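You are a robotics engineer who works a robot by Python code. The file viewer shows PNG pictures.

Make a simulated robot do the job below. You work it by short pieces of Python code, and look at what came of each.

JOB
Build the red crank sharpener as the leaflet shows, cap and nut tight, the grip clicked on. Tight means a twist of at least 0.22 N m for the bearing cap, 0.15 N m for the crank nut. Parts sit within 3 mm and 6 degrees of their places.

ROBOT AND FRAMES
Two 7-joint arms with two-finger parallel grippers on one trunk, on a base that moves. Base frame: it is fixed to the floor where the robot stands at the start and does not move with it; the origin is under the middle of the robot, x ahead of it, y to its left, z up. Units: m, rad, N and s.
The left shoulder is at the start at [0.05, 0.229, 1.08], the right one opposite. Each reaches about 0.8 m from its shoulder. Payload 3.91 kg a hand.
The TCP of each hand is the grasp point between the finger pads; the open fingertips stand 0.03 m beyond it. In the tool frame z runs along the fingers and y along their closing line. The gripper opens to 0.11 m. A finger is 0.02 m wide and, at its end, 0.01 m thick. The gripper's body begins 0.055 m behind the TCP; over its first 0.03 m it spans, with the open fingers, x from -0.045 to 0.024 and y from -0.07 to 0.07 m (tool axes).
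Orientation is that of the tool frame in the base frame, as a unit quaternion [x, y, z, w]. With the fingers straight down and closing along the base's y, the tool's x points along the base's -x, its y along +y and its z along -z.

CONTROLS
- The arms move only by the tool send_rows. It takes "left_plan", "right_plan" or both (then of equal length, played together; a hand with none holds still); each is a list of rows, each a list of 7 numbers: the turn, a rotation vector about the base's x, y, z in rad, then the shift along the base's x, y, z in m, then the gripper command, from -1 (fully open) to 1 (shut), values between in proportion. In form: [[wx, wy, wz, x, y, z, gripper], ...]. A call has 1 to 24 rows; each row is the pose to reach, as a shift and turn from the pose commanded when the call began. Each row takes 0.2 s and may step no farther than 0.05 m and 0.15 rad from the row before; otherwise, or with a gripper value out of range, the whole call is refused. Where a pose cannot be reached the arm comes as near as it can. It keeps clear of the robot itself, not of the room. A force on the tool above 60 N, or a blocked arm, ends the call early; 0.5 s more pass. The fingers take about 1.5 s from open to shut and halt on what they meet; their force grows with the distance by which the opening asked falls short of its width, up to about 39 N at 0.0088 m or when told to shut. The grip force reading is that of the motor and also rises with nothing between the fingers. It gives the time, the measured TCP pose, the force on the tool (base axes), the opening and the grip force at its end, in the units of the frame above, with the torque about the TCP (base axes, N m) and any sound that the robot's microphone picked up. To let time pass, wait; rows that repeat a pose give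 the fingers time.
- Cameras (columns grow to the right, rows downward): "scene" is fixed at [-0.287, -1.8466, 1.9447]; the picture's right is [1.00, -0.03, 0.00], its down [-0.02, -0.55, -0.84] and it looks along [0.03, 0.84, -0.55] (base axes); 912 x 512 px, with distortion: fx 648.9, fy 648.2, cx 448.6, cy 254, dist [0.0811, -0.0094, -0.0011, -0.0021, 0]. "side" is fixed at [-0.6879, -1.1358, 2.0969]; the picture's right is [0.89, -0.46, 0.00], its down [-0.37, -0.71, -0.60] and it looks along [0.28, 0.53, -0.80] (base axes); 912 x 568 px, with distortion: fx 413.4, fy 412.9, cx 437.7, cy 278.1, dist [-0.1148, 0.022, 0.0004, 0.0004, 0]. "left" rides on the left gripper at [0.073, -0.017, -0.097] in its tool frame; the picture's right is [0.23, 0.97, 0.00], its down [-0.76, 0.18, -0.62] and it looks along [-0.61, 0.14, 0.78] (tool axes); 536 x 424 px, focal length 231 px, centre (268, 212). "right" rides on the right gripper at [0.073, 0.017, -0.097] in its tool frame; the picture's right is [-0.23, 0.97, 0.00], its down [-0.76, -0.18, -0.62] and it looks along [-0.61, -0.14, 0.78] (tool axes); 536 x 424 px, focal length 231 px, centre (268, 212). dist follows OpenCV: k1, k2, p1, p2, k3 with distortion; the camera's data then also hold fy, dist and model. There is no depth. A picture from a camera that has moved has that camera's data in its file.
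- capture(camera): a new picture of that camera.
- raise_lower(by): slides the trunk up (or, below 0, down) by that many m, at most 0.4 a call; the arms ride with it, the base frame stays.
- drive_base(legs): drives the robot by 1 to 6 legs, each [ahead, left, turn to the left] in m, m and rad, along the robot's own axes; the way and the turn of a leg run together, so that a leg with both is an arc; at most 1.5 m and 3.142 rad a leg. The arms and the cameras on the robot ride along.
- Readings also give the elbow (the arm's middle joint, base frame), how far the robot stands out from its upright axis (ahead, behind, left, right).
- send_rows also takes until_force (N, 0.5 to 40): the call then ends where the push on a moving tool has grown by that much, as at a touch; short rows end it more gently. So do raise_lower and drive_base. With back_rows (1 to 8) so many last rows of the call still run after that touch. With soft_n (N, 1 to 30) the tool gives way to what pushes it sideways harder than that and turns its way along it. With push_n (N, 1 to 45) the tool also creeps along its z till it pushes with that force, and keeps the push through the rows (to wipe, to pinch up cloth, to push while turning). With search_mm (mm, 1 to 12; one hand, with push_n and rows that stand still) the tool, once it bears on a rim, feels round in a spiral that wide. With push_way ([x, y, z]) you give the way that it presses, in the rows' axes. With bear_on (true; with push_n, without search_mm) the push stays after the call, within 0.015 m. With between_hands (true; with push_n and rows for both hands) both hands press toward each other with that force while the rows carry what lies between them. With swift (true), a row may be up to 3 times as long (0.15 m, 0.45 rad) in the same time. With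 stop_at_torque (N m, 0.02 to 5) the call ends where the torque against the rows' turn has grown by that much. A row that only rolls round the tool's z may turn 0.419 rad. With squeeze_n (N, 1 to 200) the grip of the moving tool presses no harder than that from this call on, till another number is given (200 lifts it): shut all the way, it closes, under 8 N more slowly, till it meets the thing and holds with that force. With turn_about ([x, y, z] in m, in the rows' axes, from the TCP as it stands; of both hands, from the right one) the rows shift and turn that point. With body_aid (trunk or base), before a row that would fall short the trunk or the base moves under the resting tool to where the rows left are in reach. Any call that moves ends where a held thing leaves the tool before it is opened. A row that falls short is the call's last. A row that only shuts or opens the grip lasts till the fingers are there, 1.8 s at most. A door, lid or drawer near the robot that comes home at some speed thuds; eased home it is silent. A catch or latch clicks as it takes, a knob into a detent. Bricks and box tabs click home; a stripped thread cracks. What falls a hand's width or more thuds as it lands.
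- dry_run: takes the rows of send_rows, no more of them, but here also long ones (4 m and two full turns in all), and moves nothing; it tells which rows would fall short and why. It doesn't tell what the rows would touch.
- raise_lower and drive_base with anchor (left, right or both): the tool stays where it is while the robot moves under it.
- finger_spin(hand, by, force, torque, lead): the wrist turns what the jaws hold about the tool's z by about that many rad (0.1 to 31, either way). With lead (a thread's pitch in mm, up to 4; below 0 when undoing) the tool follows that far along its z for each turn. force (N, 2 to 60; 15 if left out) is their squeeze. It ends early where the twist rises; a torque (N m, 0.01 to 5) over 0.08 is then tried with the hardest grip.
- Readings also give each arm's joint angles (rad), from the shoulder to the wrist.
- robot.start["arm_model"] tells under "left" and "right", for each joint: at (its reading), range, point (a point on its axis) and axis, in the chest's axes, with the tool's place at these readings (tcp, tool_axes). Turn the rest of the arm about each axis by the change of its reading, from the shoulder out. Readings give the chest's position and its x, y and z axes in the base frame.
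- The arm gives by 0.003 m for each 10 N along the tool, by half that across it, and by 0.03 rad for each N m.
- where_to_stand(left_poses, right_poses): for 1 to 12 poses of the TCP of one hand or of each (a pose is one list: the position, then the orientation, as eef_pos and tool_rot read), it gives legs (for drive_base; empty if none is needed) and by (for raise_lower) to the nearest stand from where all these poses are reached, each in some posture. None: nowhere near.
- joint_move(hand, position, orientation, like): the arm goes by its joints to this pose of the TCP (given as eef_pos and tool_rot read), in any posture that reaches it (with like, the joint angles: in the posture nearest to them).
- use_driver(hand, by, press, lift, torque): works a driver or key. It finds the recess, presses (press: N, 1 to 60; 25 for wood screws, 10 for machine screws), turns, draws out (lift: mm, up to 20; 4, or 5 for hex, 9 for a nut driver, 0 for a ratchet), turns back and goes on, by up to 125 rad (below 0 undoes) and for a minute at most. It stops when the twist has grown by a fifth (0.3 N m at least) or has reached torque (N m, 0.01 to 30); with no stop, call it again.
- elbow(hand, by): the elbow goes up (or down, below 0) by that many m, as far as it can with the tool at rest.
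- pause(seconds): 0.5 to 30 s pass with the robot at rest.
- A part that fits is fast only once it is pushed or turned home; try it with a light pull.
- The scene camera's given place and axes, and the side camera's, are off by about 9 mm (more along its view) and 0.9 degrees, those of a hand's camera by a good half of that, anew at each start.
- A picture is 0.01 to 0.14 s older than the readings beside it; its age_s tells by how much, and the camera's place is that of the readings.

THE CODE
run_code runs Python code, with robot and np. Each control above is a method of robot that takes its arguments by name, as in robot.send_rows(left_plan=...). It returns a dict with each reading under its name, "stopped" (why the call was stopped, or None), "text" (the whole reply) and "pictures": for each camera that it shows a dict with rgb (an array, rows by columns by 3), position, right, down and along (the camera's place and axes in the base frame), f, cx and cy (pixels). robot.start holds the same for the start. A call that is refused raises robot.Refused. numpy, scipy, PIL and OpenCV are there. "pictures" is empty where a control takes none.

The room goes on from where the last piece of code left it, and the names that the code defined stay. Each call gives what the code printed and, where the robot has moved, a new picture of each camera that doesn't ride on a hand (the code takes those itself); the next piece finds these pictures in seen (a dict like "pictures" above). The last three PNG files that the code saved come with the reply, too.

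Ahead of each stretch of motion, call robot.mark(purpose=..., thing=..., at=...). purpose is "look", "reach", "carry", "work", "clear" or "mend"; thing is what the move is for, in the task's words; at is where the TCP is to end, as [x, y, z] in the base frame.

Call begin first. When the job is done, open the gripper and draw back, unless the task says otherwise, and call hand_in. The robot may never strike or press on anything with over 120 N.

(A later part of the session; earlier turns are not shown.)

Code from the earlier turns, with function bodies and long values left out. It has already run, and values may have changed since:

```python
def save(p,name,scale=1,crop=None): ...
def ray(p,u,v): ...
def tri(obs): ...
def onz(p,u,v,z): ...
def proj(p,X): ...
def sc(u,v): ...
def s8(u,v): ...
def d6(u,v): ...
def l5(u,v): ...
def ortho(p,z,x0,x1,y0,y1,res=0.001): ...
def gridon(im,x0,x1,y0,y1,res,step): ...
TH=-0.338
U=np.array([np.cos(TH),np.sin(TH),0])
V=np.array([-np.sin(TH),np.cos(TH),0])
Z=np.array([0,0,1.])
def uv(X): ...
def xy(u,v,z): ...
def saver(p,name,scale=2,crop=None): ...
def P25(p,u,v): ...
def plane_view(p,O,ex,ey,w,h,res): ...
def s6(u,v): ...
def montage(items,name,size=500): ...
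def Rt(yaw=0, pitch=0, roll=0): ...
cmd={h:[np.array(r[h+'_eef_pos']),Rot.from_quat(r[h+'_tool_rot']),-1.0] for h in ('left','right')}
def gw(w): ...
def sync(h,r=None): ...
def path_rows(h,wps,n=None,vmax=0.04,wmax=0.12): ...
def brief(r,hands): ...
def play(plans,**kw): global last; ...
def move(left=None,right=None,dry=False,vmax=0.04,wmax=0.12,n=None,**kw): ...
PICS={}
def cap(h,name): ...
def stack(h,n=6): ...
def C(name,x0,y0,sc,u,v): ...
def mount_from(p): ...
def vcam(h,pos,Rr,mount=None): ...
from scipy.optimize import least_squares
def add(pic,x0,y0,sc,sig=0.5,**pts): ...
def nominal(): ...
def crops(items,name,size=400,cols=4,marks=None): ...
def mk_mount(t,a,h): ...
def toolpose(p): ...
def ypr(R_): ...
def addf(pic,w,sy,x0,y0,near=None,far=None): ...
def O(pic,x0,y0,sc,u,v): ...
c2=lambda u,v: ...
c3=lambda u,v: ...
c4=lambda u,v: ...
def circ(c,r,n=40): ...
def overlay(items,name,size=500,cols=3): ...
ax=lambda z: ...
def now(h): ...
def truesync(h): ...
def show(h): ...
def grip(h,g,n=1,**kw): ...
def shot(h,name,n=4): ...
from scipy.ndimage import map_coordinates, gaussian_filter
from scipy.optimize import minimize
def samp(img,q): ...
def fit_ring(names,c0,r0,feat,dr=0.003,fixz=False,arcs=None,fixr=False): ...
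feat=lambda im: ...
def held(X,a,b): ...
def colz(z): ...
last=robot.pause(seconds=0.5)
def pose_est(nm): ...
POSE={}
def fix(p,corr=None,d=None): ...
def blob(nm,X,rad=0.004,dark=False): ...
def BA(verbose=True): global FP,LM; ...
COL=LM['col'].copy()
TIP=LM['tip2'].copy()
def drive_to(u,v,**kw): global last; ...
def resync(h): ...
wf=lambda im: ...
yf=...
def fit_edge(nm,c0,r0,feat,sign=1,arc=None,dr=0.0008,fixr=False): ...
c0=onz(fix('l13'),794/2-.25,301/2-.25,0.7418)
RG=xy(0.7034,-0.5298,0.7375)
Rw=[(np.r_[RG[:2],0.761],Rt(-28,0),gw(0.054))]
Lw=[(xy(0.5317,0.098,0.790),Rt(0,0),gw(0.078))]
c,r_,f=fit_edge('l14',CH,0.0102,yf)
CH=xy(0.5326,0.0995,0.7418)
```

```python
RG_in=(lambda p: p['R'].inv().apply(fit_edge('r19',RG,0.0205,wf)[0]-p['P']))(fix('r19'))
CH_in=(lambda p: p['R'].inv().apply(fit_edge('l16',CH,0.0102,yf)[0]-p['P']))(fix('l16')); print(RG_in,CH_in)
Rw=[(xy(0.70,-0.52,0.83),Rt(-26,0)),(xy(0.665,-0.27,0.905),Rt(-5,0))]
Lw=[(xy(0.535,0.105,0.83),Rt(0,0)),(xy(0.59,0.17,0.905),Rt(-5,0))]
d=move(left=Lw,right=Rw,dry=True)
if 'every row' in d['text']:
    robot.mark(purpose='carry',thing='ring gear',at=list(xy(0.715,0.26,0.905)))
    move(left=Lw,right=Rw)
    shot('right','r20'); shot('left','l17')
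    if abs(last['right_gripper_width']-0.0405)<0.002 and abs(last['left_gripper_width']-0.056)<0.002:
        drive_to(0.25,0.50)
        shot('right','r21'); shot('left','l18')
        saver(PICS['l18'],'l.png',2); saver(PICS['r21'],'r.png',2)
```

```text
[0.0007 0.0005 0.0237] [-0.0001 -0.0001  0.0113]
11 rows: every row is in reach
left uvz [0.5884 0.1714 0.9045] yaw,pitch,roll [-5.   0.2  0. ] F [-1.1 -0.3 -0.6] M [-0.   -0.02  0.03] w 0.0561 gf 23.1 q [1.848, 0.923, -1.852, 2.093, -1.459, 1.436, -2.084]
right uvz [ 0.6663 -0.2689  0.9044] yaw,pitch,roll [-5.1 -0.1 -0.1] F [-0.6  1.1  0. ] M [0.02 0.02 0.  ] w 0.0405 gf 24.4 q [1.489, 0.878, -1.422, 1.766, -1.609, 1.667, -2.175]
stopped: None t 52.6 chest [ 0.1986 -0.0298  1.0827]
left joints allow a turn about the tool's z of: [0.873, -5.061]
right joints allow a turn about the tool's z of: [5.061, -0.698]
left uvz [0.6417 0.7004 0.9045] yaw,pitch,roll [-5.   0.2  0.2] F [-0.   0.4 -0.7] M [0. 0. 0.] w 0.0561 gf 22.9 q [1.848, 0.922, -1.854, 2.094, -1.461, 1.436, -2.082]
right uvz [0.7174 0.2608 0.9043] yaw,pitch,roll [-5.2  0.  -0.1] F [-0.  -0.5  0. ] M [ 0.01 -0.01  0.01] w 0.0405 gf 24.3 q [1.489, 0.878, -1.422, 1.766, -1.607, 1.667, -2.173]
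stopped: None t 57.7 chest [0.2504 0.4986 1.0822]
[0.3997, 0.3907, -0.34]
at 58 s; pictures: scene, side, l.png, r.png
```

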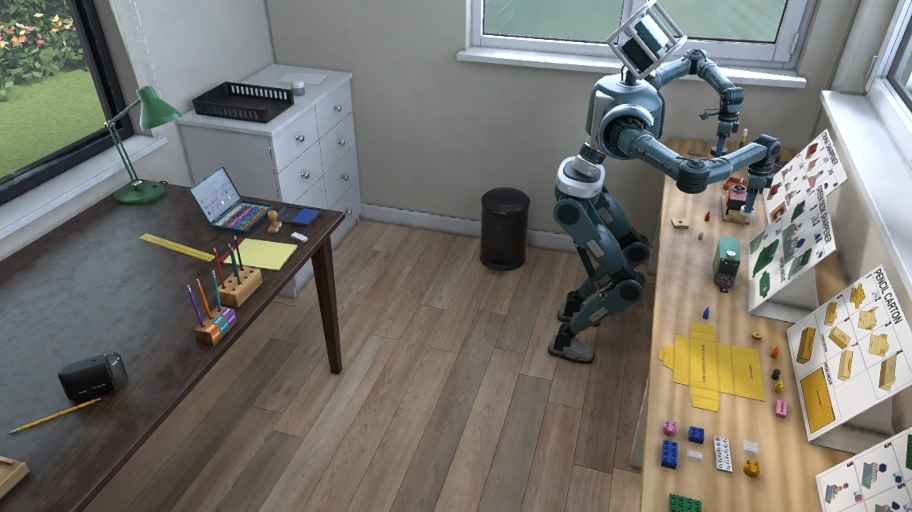

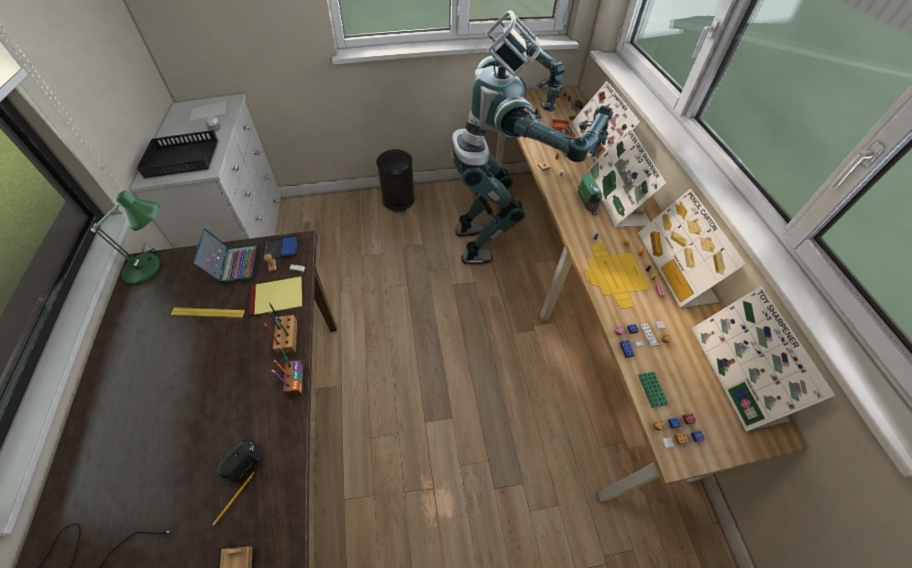

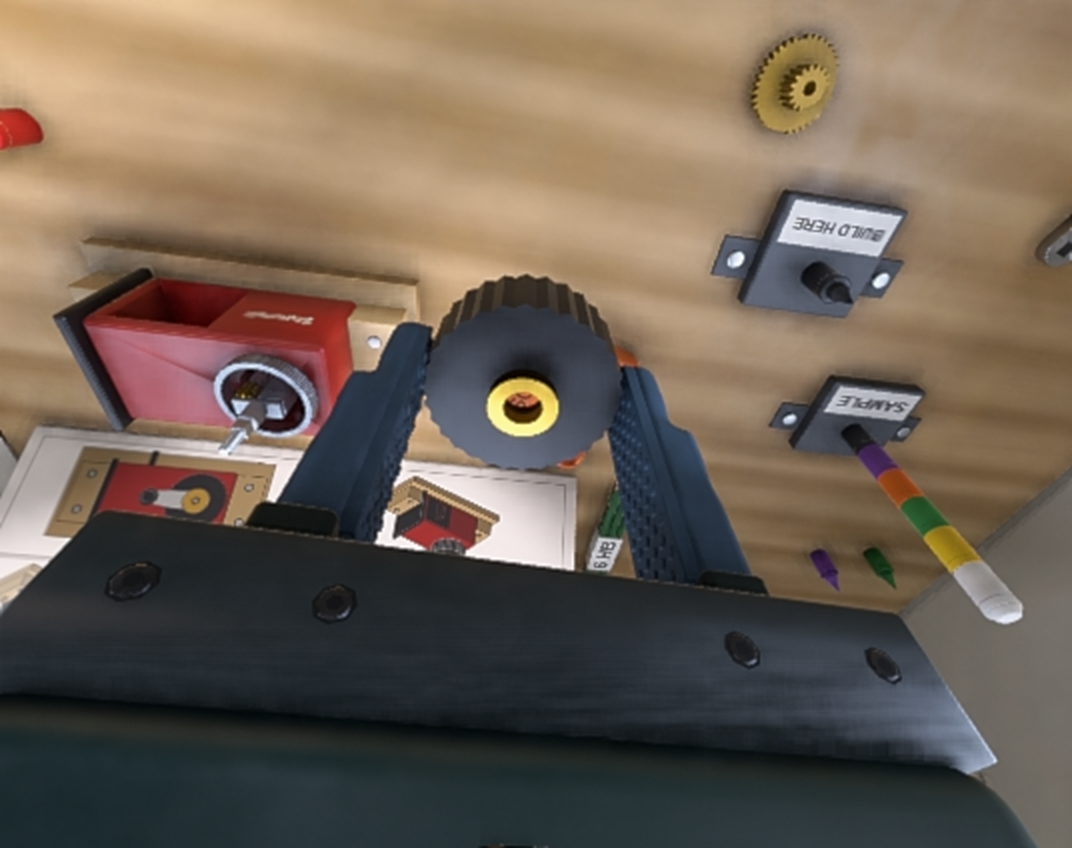

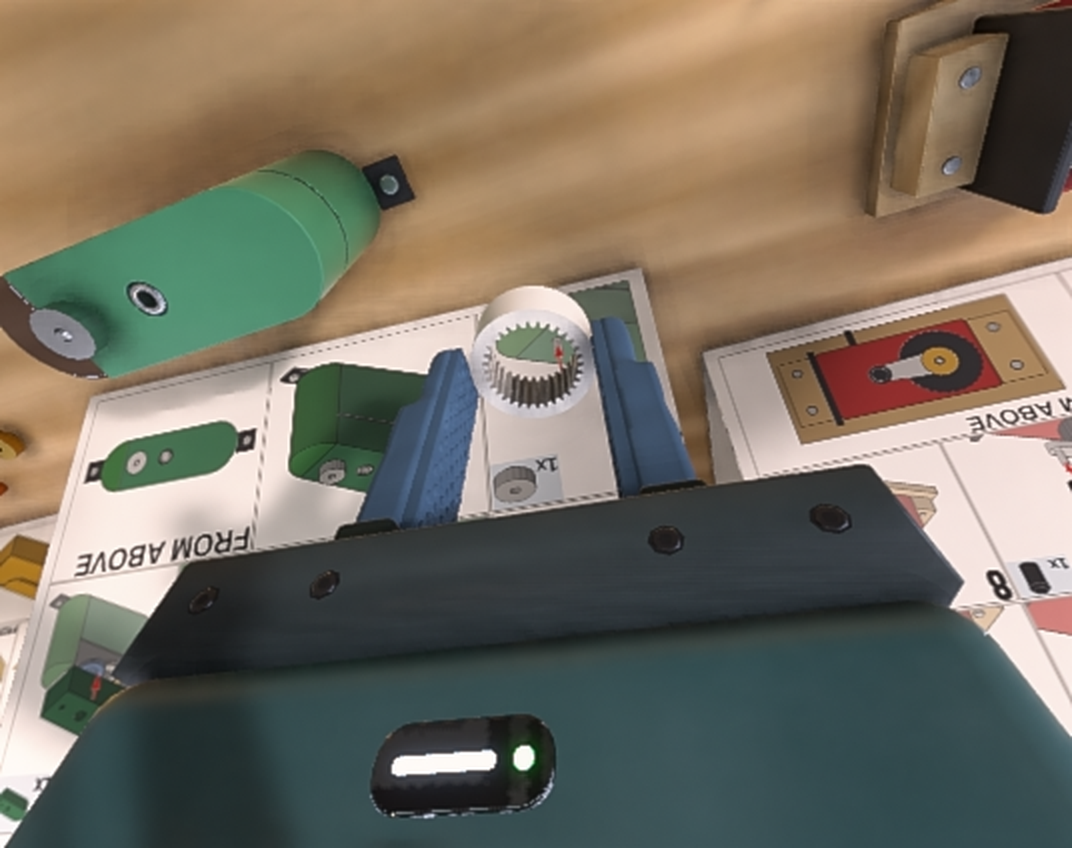

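```python
c1,r1_,f=fit_ring(['l18'],COL,0.0226,feat,fixz=True); print('collar in l18',uv(c1))
def tool_for(part_in,X,R_): return X-R_.apply(part_in)
Rr=Rt(0,0)
T=tool_for(RG_in,colz(0.862),Rr)
Rw=[(xy(0.724,0.52,0.90),Rt(-1,0)),(T,Rr)]
Lw=[(xy(0.70,0.74,0.885),Rt(-20,14))]
d=move(left=Lw,right=Rw,dry=True)
if 'every row' in d['text']:
    robot.mark(purpose='carry',thing='ring gear',at=list(T))
    move(left=Lw,right=Rw)
    shot('right','r22'); shot('left','l19')
    p=fix('r22'); rg=p['P']+p['R'].apply(RG_in); print('ring top',uv(rg), uv(fit_edge('r22',rg,0.0205,wf)[0]))
    arc2=np.array([i for i in range(120) if not (-70<((i*3-np.degrees(TH)+180)%360-180)<70)])
    c1,r1_,f=fit_ring(['r22'],COL,0.0226,feat,fixz=True,arcs={'r22':arc2},fixr=True); print('collar in r22',uv(c1))
    c1,r1_,f=fit_ring(['l19'],COL,0.0226,feat,fixz=True); print('collar in l19',uv(c1))
    pts=[circ(COL,0.0226),circ(rg,0.0205),circ(rg-0.018*Z,0.0205),circ(TIP,0.003,10)]
    overlay([('r22',(266,160),60,pts),('l19',colz(0.825),60,pts)],'a.png',size=780)
```

```text
collar in l18 [0.7269 0.5686 0.7971]
10 rows: every row is in reach
left uvz [0.6988 0.7403 0.8846] yaw,pitch,roll [-20.1  13.9  -0. ] F [-0.6  0.4 -0.7] M [0.03 0.01 0.03] w 0.0561 gf 22.7 q [1.773, 1.056, -1.859, 2.03, -1.679, 1.234, -2.492]
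right uvz [0.7274 0.5688 0.8867] yaw,pitch,roll [-0.2  0.2  0.3] F [0.3 0.1 0. ] M [-0.   -0.05 -0.02] w 0.0405 gf 24.8 q [1.496, -0.01, -1.48, 1.234, -1.674, 1.627, -1.906]
stopped: None t 60.2 chest [0.2505 0.499  1.0822]
left joints allow a turn about the tool's z of: [0.524, -5.411]
right joints allow a turn about the tool's z of: [4.887, -1.047]
ring top [0.7267 0.5698 0.8629] [0.7266 0.5698 0.8629]
collar in r22 [0.7265 0.5695 0.7971]
collar in l19 [0.7264 0.5681 0.7971]
at 60 s; pictures: scene, side, a.png
```

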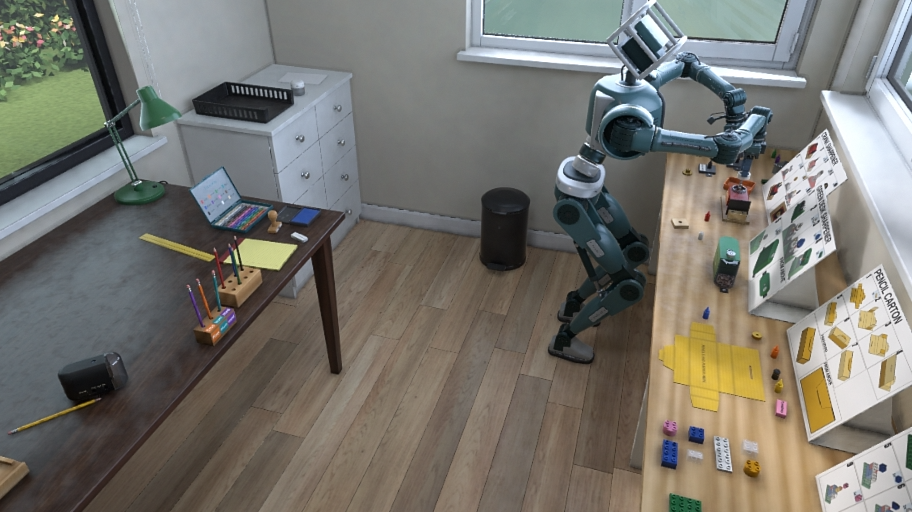

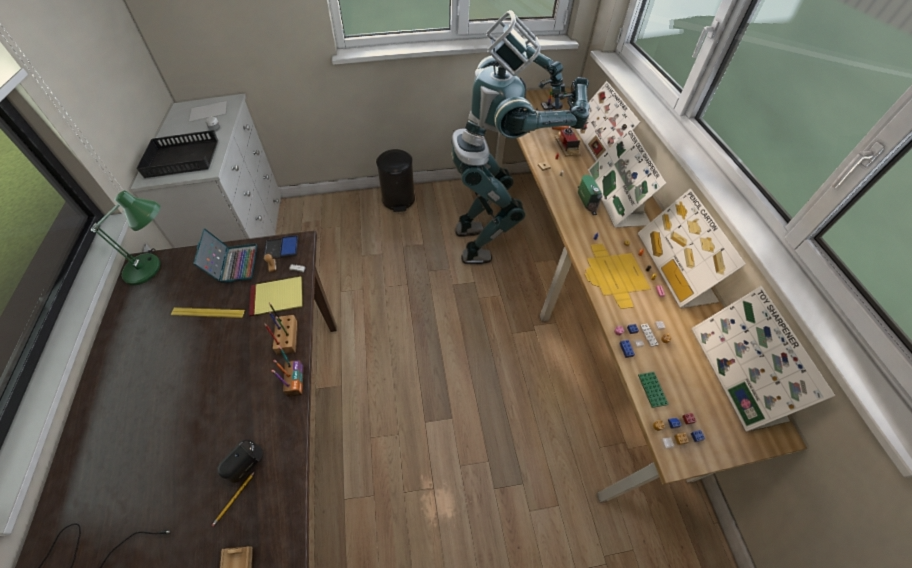

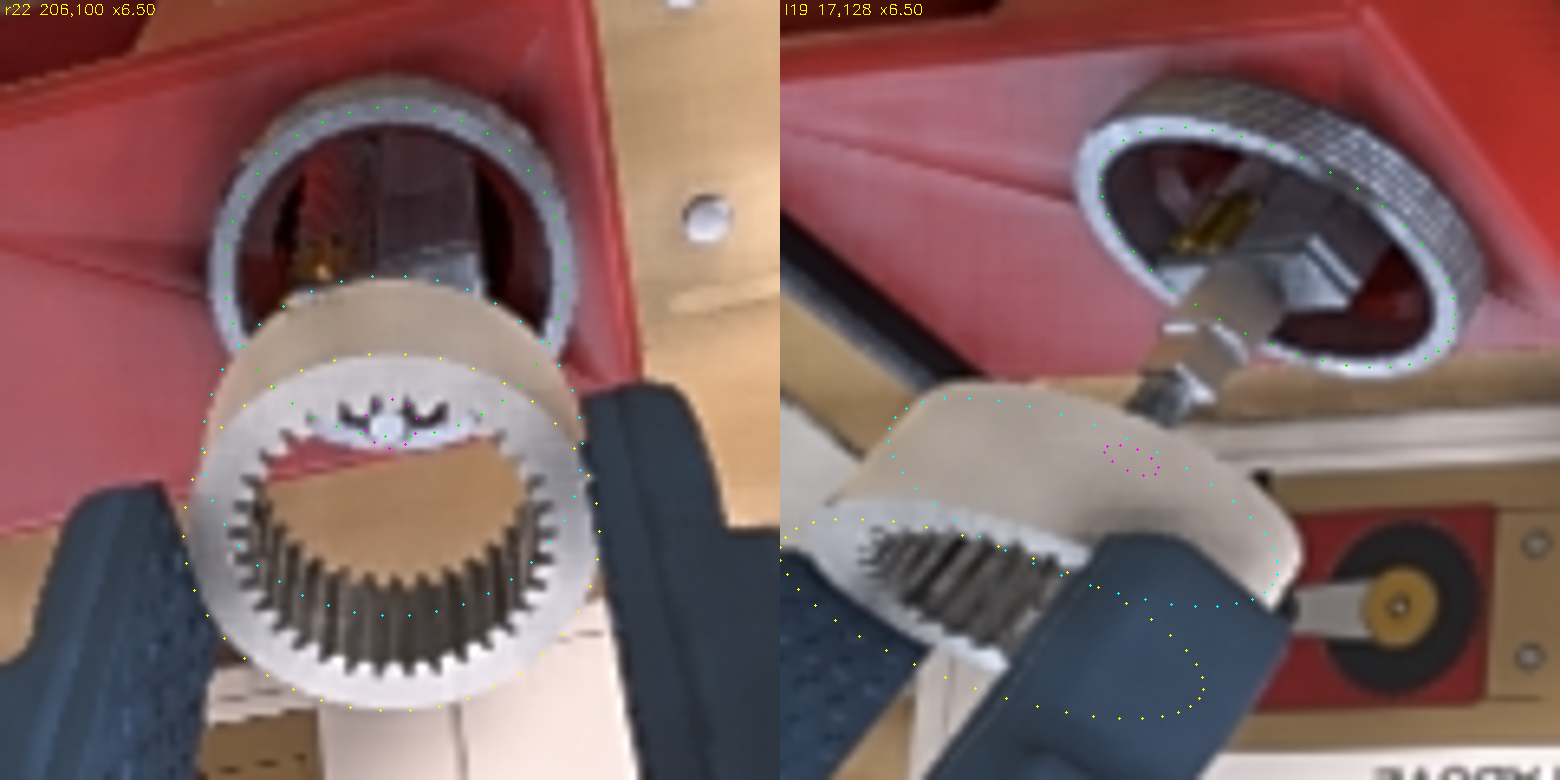

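```python
robot.mark(purpose='carry',thing='ring gear',at=list(cmd['right'][0]-0.036*Z))
move(right=[(cmd['right'][0]-0.036*Z-0.0003*V,)],vmax=0.012)
shot('right','r23'); shot('left','l20')
def anchor(nm,use=('S3','S4'),arcs=None,collar=True,extra=None):
    # shift the picture's pose so that the fixed marks fall where they are known to be
    POSE.pop(nm,None); ob=[]
    for k in use:
        c=blob(nm,LM[k])
        if c is not None and np.linalg.norm(c-proj(fix(nm),LM[k])[0])<3.5: ob.append((LM[k],c,0.3))
    if collar:
        c1,_,_=fit_ring([nm],COL,0.0226,feat,fixz=True,fixr=True,arcs={nm:arcs} if arcs is not None else None); ob.append((COL,proj(fix(nm),c1)[0],0.25))
    ob+=extra or []
    s=least_squares(lambda d: np.r_[np.ravel([(proj(fix(nm,d=d),X)[0]-c)/sg for X,c,sg in ob]),d/([.0006]*3+[.001]*3)],np.zeros(6),x_scale=0.001)
    q=fix(nm,d=s.x); POSE[nm]=(q['P'],q['R']); print(nm,'anchored on',len(ob),'shift',uv(s.x[:3]),'res',np.round(s.fun[:2*len(ob)],1))
arc3=np.array([i for i in range(120) if abs((i*3-np.degrees(TH))%360-180)<50])
anchor('r23',arcs=arc3); anchor('l20',use=('S3',),arcs=np.array([i for i in range(120) if abs((i*3-np.degrees(TH))%360-110)<80]))
p=fix('r23'); rg=p['P']+p['R'].apply(RG_in); print('ring top',uv(rg), uv(fit_edge('r23',rg,0.0205,wf)[0]),'col',uv(COL))
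pts=[circ(COL,0.0226),circ(rg,0.0205),circ(rg-0.018*Z,0.0205),circ(TIP,0.003,10)]
overlay([('r23',(266,165),60,pts),('l20',colz(0.81),50,pts)],'a.png',size=780)
```

```text
right uvz [0.7271 0.5679 0.8496] yaw,pitch,roll [-0.2  0.2  0.3] F [-0.3 -0.7 -0.6] M [ 0.01  0.01 -0.02] w 0.0405 gf 24.8 q [1.44, -0.01, -1.522, 1.223, -1.712, 1.567, -1.913]
stopped: None t 61.3 chest [0.2506 0.499  1.0822]
right joints allow a turn about the tool's z of: [5.061, -1.047]
r23 anchored on 3 shift [-0.0002 -0.0003  0.0026] res [ 2.1 -2.5  2.4 -2.4 -3.3  4.3]
l20 anchored on 2 shift [ 0.0003  0.0005 -0.0005] res [ 0.4  0.8  0.  -0.8]
ring top [0.7264 0.5685 0.8288] [0.7265 0.5687 0.8288] col [0.7266 0.5698 0.7971]
at 61 s; pictures: scene, side, a.png
```

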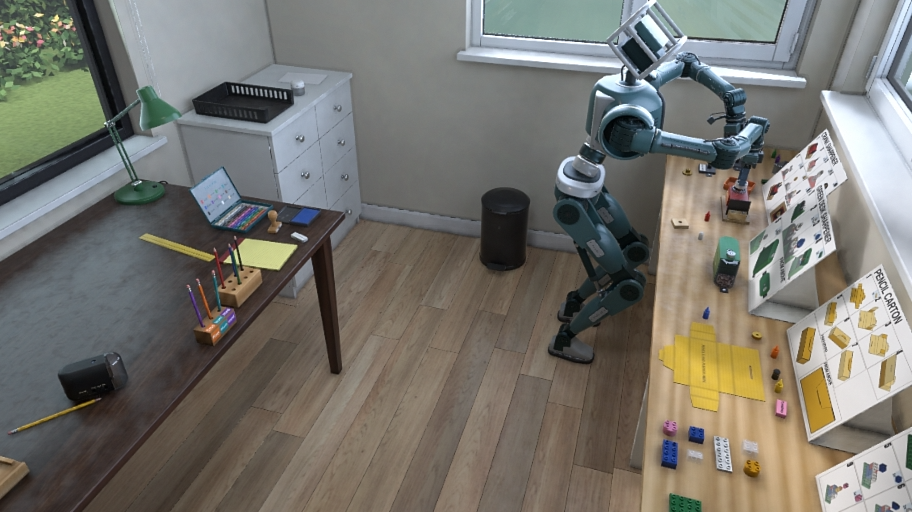

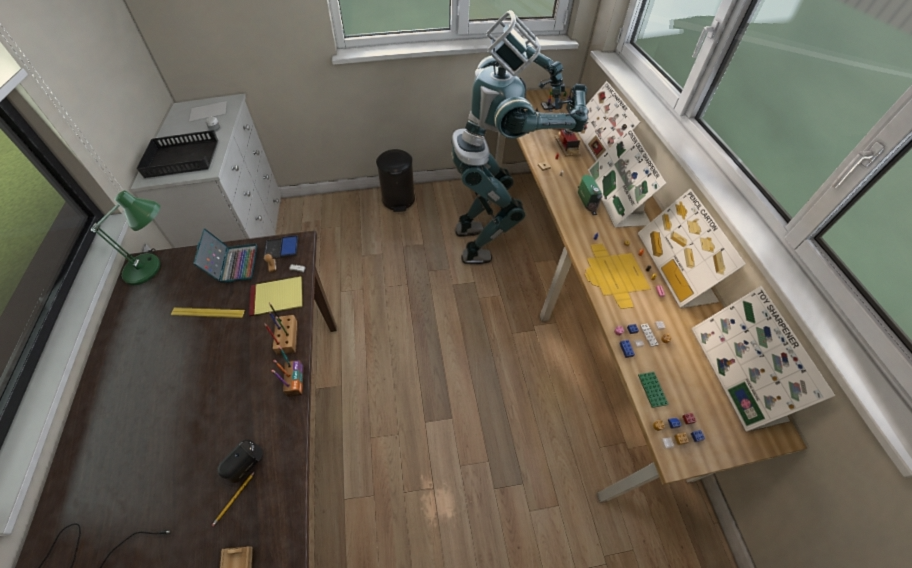

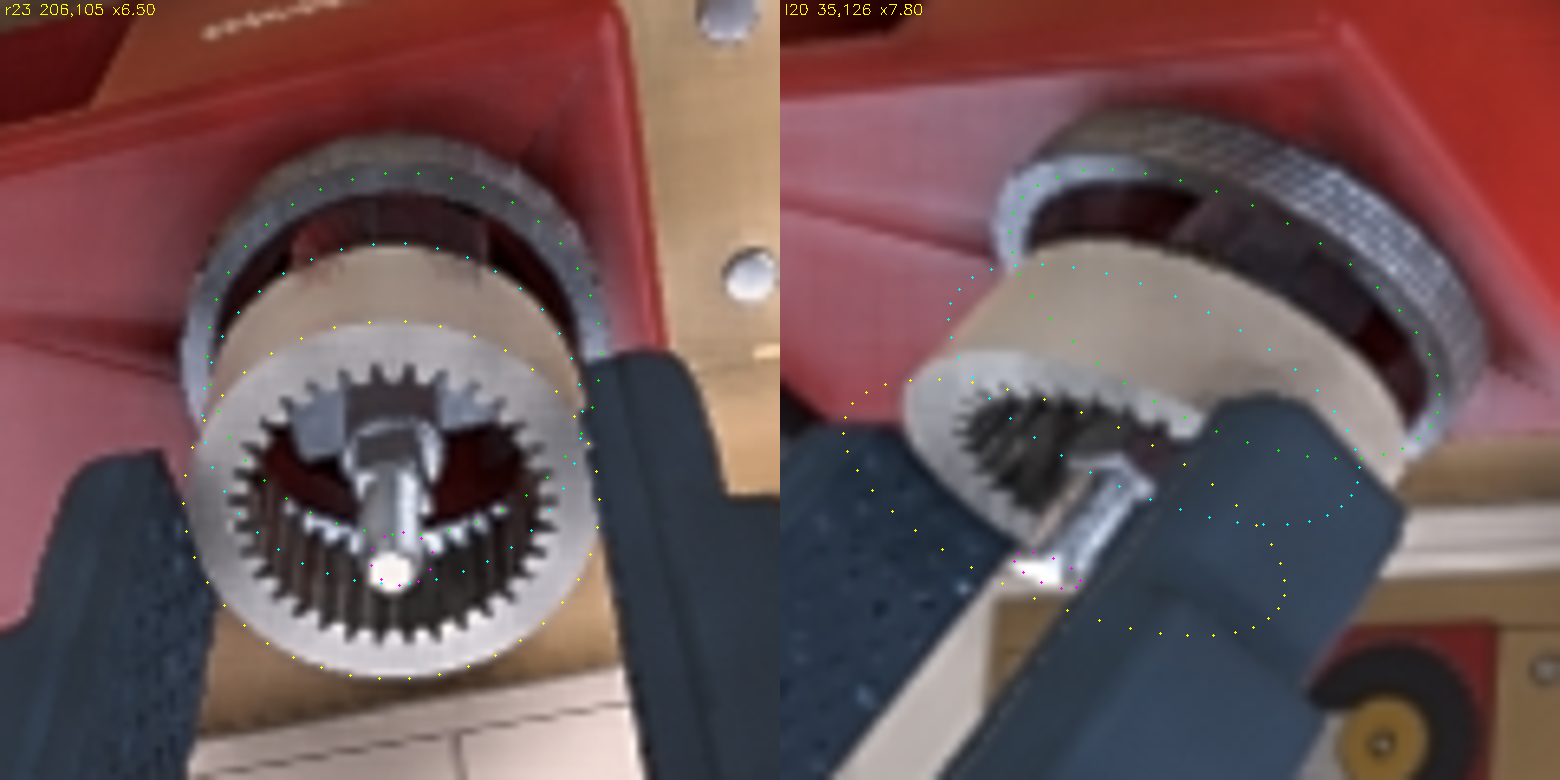

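```python
def px(x0,y0,sc,u,v): return np.array([x0+(u+0.5)/sc-0.5,y0+(v+0.5)/sc-0.5])
anchor('r23',collar=False,extra=[(TIP,px(206,105,6.5,390,571),0.3)])
p=fix('r23'); rg=p['P']+p['R'].apply(RG_in); print('ring top',uv(rg))
def circ_res(nm,c,r,pts):
    q=proj(fix(nm),circ(c,r,720)); return [np.min(np.linalg.norm(q-np.array(t),axis=1)) for t in pts]
topR=[px(206,105,6.5,*t) for t in [(390,322),(188,500),(390,679),(594,520),(262,368),(520,360),(250,630),(540,625)]]
botR=[px(206,105,6.5,*t) for t in [(390,244),(300,264),(490,268)]]
topL=[px(35,126,7.8,t[0]-780,t[1]) for t in [(905,410),(930,365),(1000,350),(1100,368),(1190,410),(930,462),(1000,522)]]
botL=[px(35,126,7.8,t[0]-780,t[1]) for t in [(1100,237),(1200,255),(1300,305),(1370,368),(1402,430)]]
def f_(x):
    c=x[:3]; return np.r_[circ_res('r23',c,x[3],topR),circ_res('r23',c-x[4]*Z,x[3],botR),circ_res('l20',c,x[3],topL),circ_res('l20',c-x[4]*Z,x[3],botL)]
s=least_squares(f_,np.r_[rg,0.0205,0.018],x_scale=0.001,diff_step=None); print(uv(s.x[:3]),s.x[3:],np.round(s.fun,1)); rg2=s.x[:3]
pts=[circ(COL,0.0226),circ(rg2,s.x[3]),circ(rg2-s.x[4]*Z,s.x[3]),circ(TIP,0.003,10)]
overlay([('r23',(266,165),60,pts),('l20',colz(0.81),50,pts)],'a.png',size=780)
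```

```text
r23 anchored on 3 shift [0.0001 0.0007 0.0004] res [-0.2 -0.7  0.5  0.4  0.2  0.3]
ring top [0.7267 0.5695 0.8266]
[0.7293 0.569  0.8222] [0.0209 0.0187] [0.1 0.3 0.5 0.4 0.8 0.3 0.4 0.3 0.1 0.3 0.2 0.  0.  0.4 0.3 0.3 0.1 0.4
 0.2 0.4 0.2 0.3 0.8]
at 61 s; pictures: a.png
```

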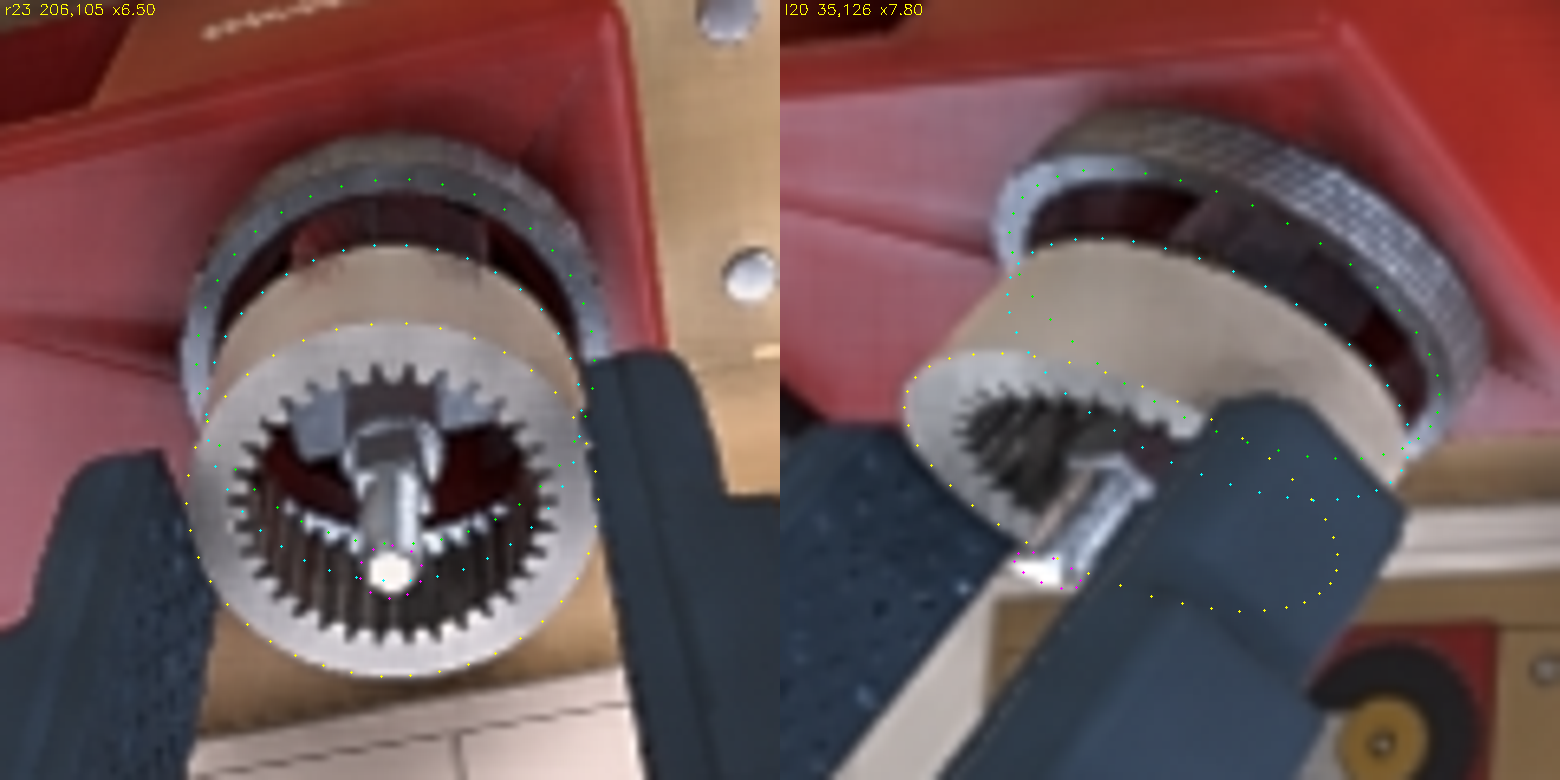

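```python
def finger_pts(nm,w,sy):
    p=fix(nm); pts=[]
    for x in (-0.0096,0.0096):
        for z in np.linspace(0.0,0.03,13): pts.append([x,sy*(w/2+0.001),z])
        for y in np.linspace(0,0.01,6): pts.append([x,sy*(w/2+0.001+y),0.03])
    for x in np.linspace(-0.0096,0.0096,9): pts.append([x,sy*(w/2+0.001),0.03]); pts.append([x,sy*(w/2+0.011),0.03])
    return p['P']+p['R'].apply(np.array(pts))
pts=[finger_pts('r23',0.0405,1),finger_pts('r23',0.0405,-1),circ(rg,0.0205)]
overlay([('r23',(266,175),60,pts),('l20',colz(0.83),55,pts)],'a.png',size=780)
anchor('r13',collar=False,extra=[(TIP,px(206,105,700/120,349,612),0.3)]); anchor('l9')
pts=[finger_pts('r13',0.0303,1),finger_pts('r13',0.0303,-1)]
anchor('r14'); anchor('l10')
pts2=[finger_pts('r14',0.045,1),finger_pts('r14',0.045,-1)]
overlay([('l9',colz(0.815),50,pts),('l10',(45,215),45,pts2)],'b.png',size=780)
```

```text
r13 anchored on 3 shift [0.0006 0.0004 0.    ] res [-0.3  0.1  0.4  0.9  0.1 -0.5]
l9 anchored on 3 shift [-0.0005  0.0001 -0.0005] res [ 0.2  0.1 -0.2 -0.9  0.   0.1]
r14 anchored on 3 shift [ 0.0001 -0.0003  0.0003] res [ 0.2 -0.6  0.1  0.5 -0.5  0.3]
l10 anchored on 3 shift [-0.0004  0.0001 -0.0005] res [ 0.3  0.2 -0.2 -0.9 -0.1  0.2]
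at 61 s; pictures: a.png, b.png
```

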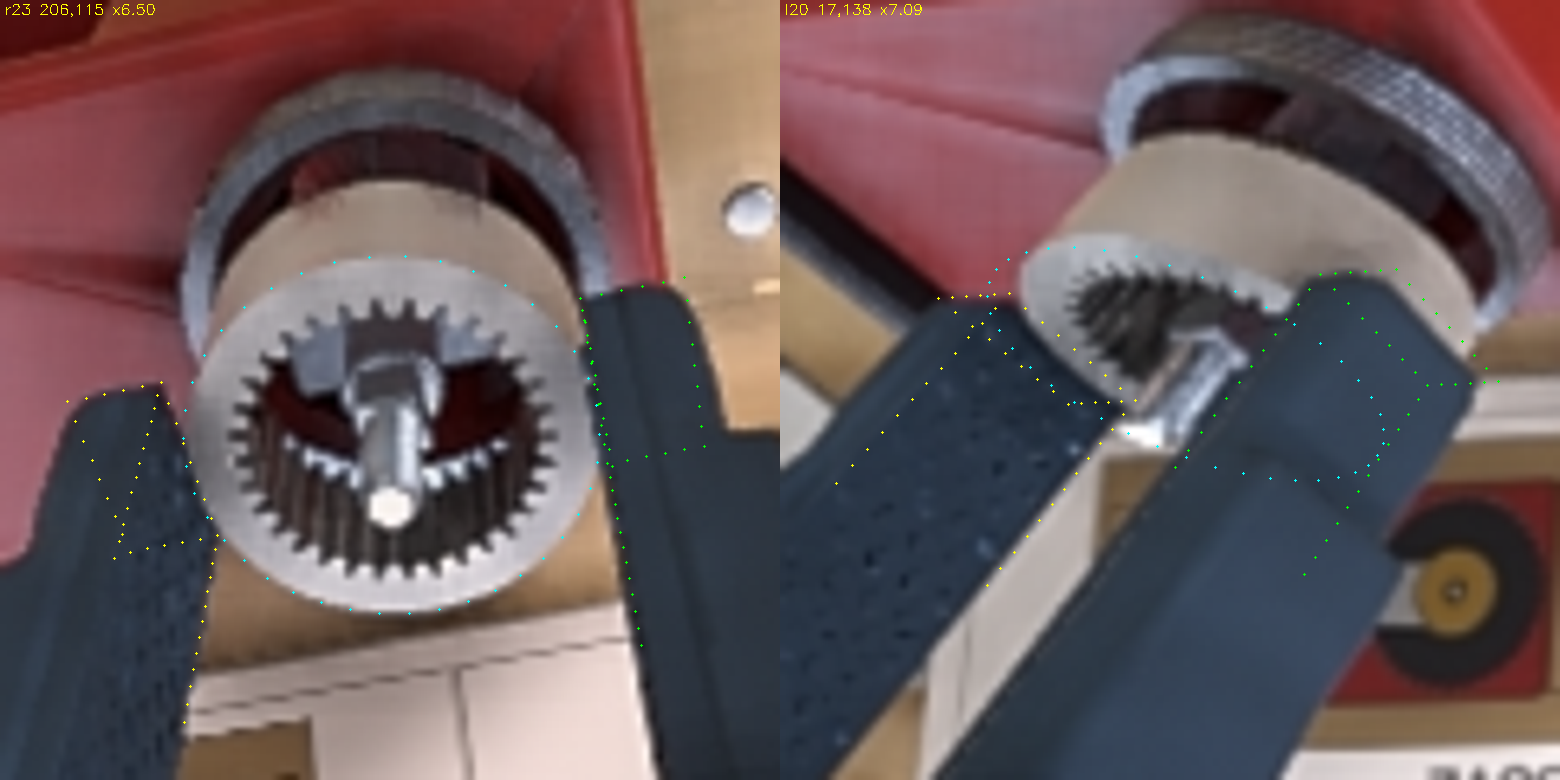

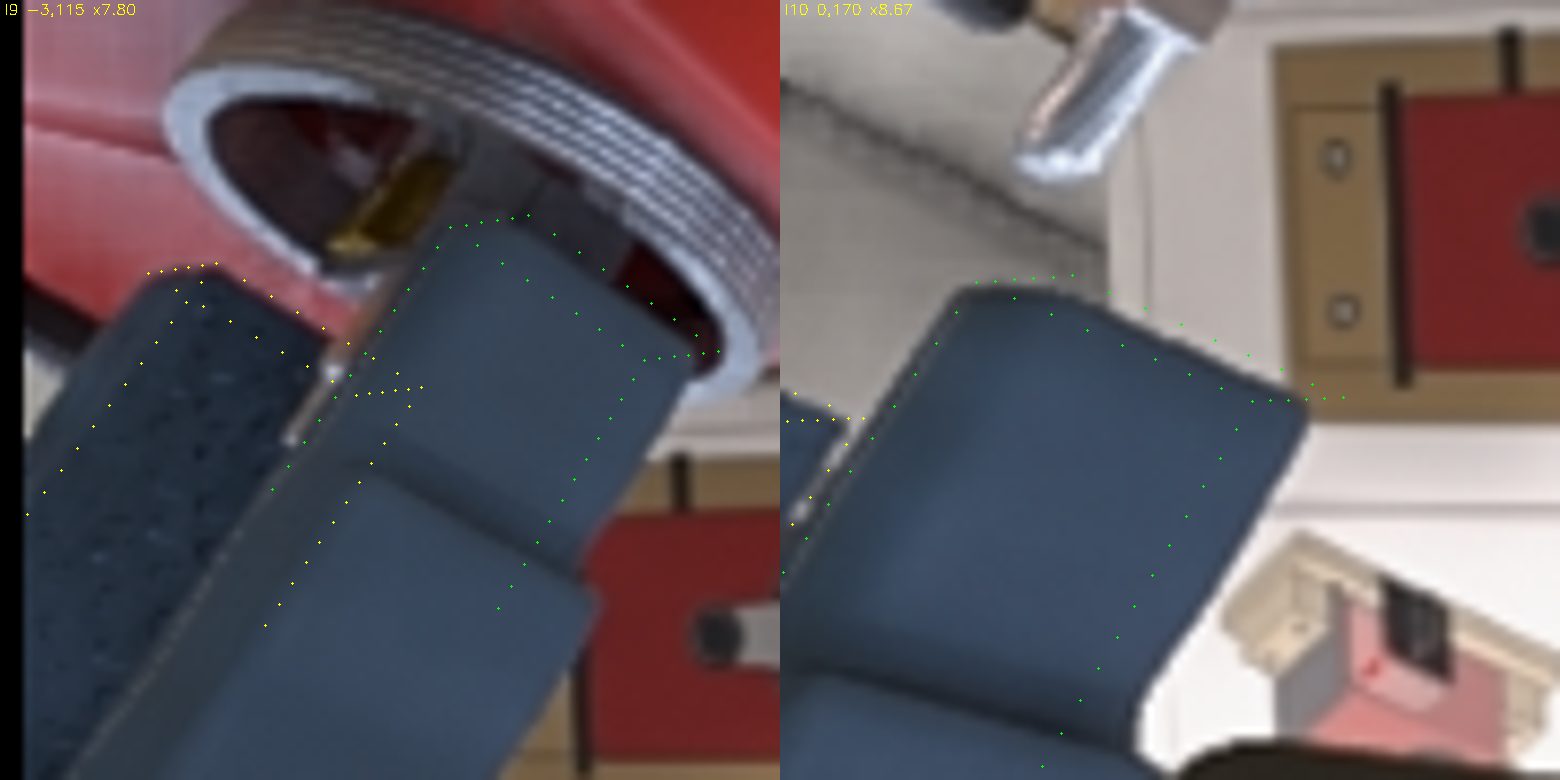

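```python
c0=cmd['right'][0].copy(); dxy=-0.0024*U+0.0007*V
robot.mark(purpose='carry',thing='ring gear',at=list(c0+dxy-0.017*Z))
rows=[np.r_[0,0,0,dxy*0.7,1],np.r_[0,0,0,dxy-0.0005*Z,1]]+[np.r_[0,0,0,dxy-dz*Z,1] for dz in np.arange(0.003,0.0241,0.003)]
play({'right':np.array(rows)},until_force=4)
shot('right','r24'); shot('left','l21')
anchor('l21',use=('S3',),collar=False); POSE['l21']=POSE['l20']
crops([('r24',266,170,60),('l21',85,176,50)],'a.png',size=780); print(uv(fix('r24')['P']))
```

```text
right uvz [0.7236 0.5703 0.8335] yaw,pitch,roll [-0.2  0.2  0.3] F [ 0.3 -0.2  0.9] M [-0.03 -0.01  0.01] w 0.0405 gf 24.9 q [1.412, -0.014, -1.543, 1.222, -1.73, 1.539, -1.909]
stopped: stopped in row 10 (right hand): the force on the tool changed by as much as was asked; the commanded pose now lies on the row's line, as far along as the tool got t 63.9 chest [0.2505 0.499  1.0821]
right joints allow a turn about the tool's z of: [5.236, -1.047]
stopped in row 10 (right hand): the force on the tool changed by as much as was asked; the commanded pose now lies on the row's line, as far along as the tool got
l21 anchored on 1 shift [ 0.0003  0.0007 -0.0003] res [ 0.6 -0.1]
[0.7242 0.5704 0.833 ]
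at 64 s; pictures: scene, side, a.png
```

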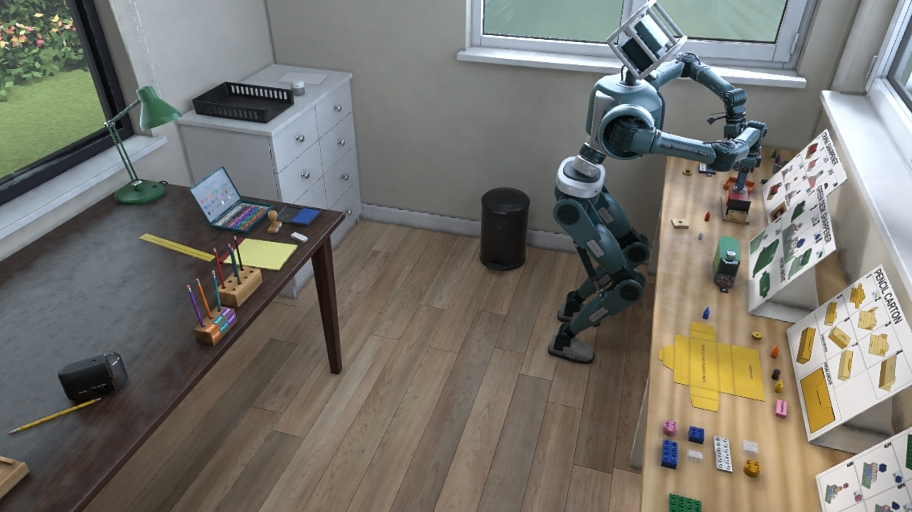

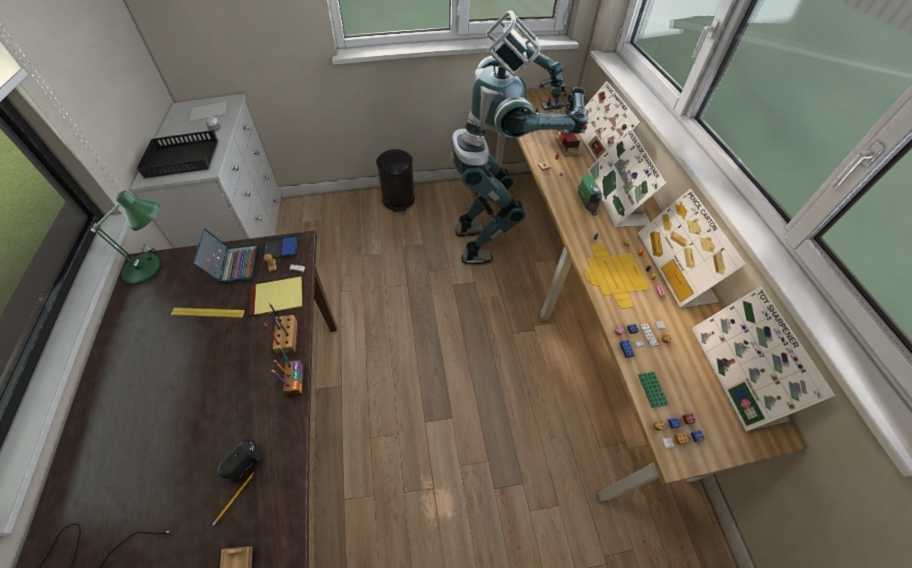

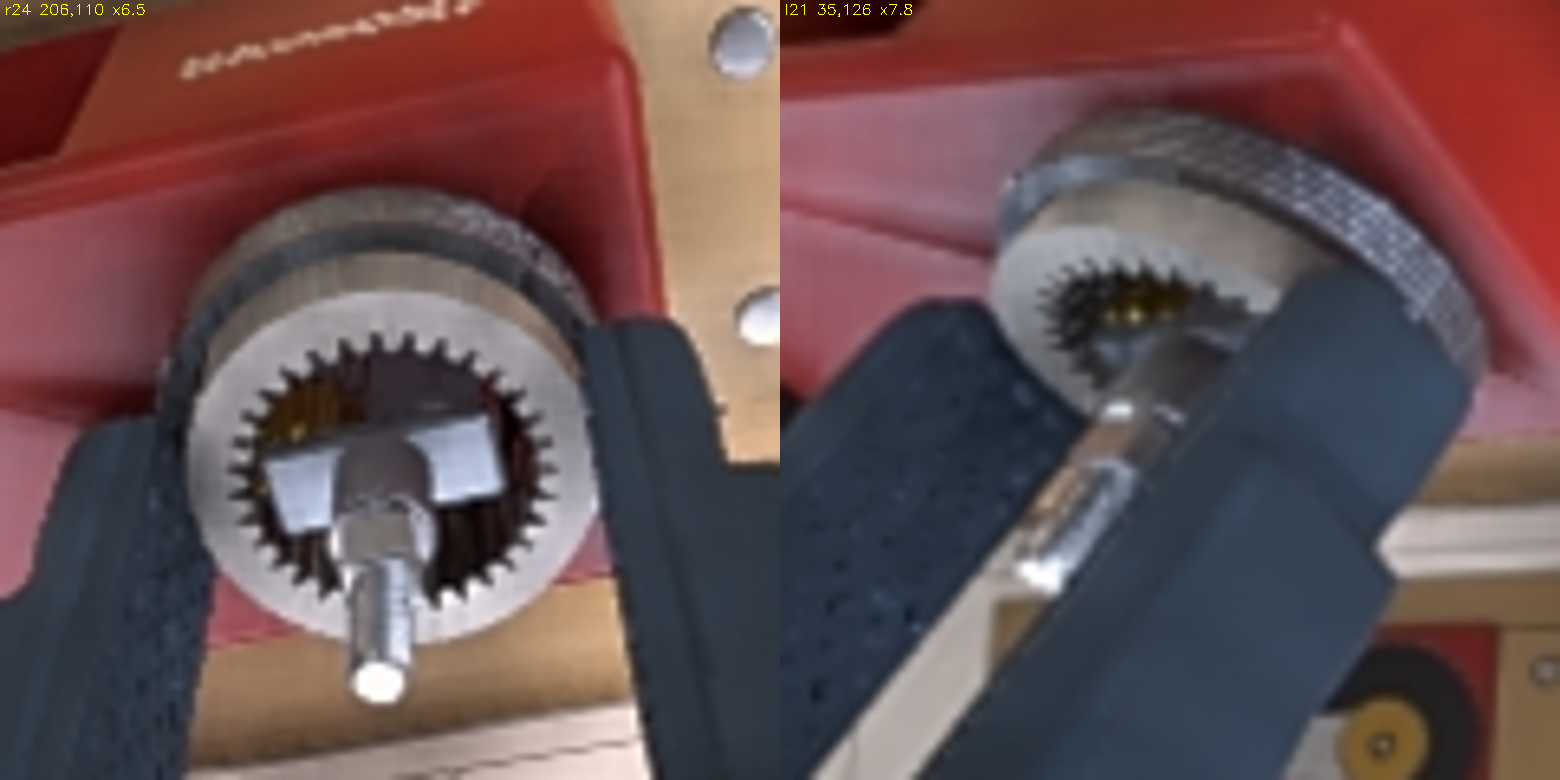

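```python
robot.mark(purpose='work',thing='ring gear',at=list(cmd['right'][0]))
play({'right':np.array([[0,0,0,0,0,0,1.0]]*5)},push_n=15)
shot('right','r25'); shot('left','l22')
crops([('r25',266,170,60),('l22',85,176,50)],'a.png',size=780); print(uv(fix('r25')['P']))
```

```text
right uvz [0.7247 0.5712 0.8327] yaw,pitch,roll [-0.1  0.2 -0.1] F [-1.9 -1.8 14.2] M [-0.02 -0.02  0.  ] w 0.0405 gf 24.9 q [1.412, -0.021, -1.548, 1.211, -1.733, 1.541, -1.911]
stopped: None t 65.0 chest [0.2499 0.4989 1.0821]
right joints allow a turn about the tool's z of: [5.061, -1.047]
[0.7247 0.5708 0.8331]
at 65 s; pictures: scene, side, a.png
```

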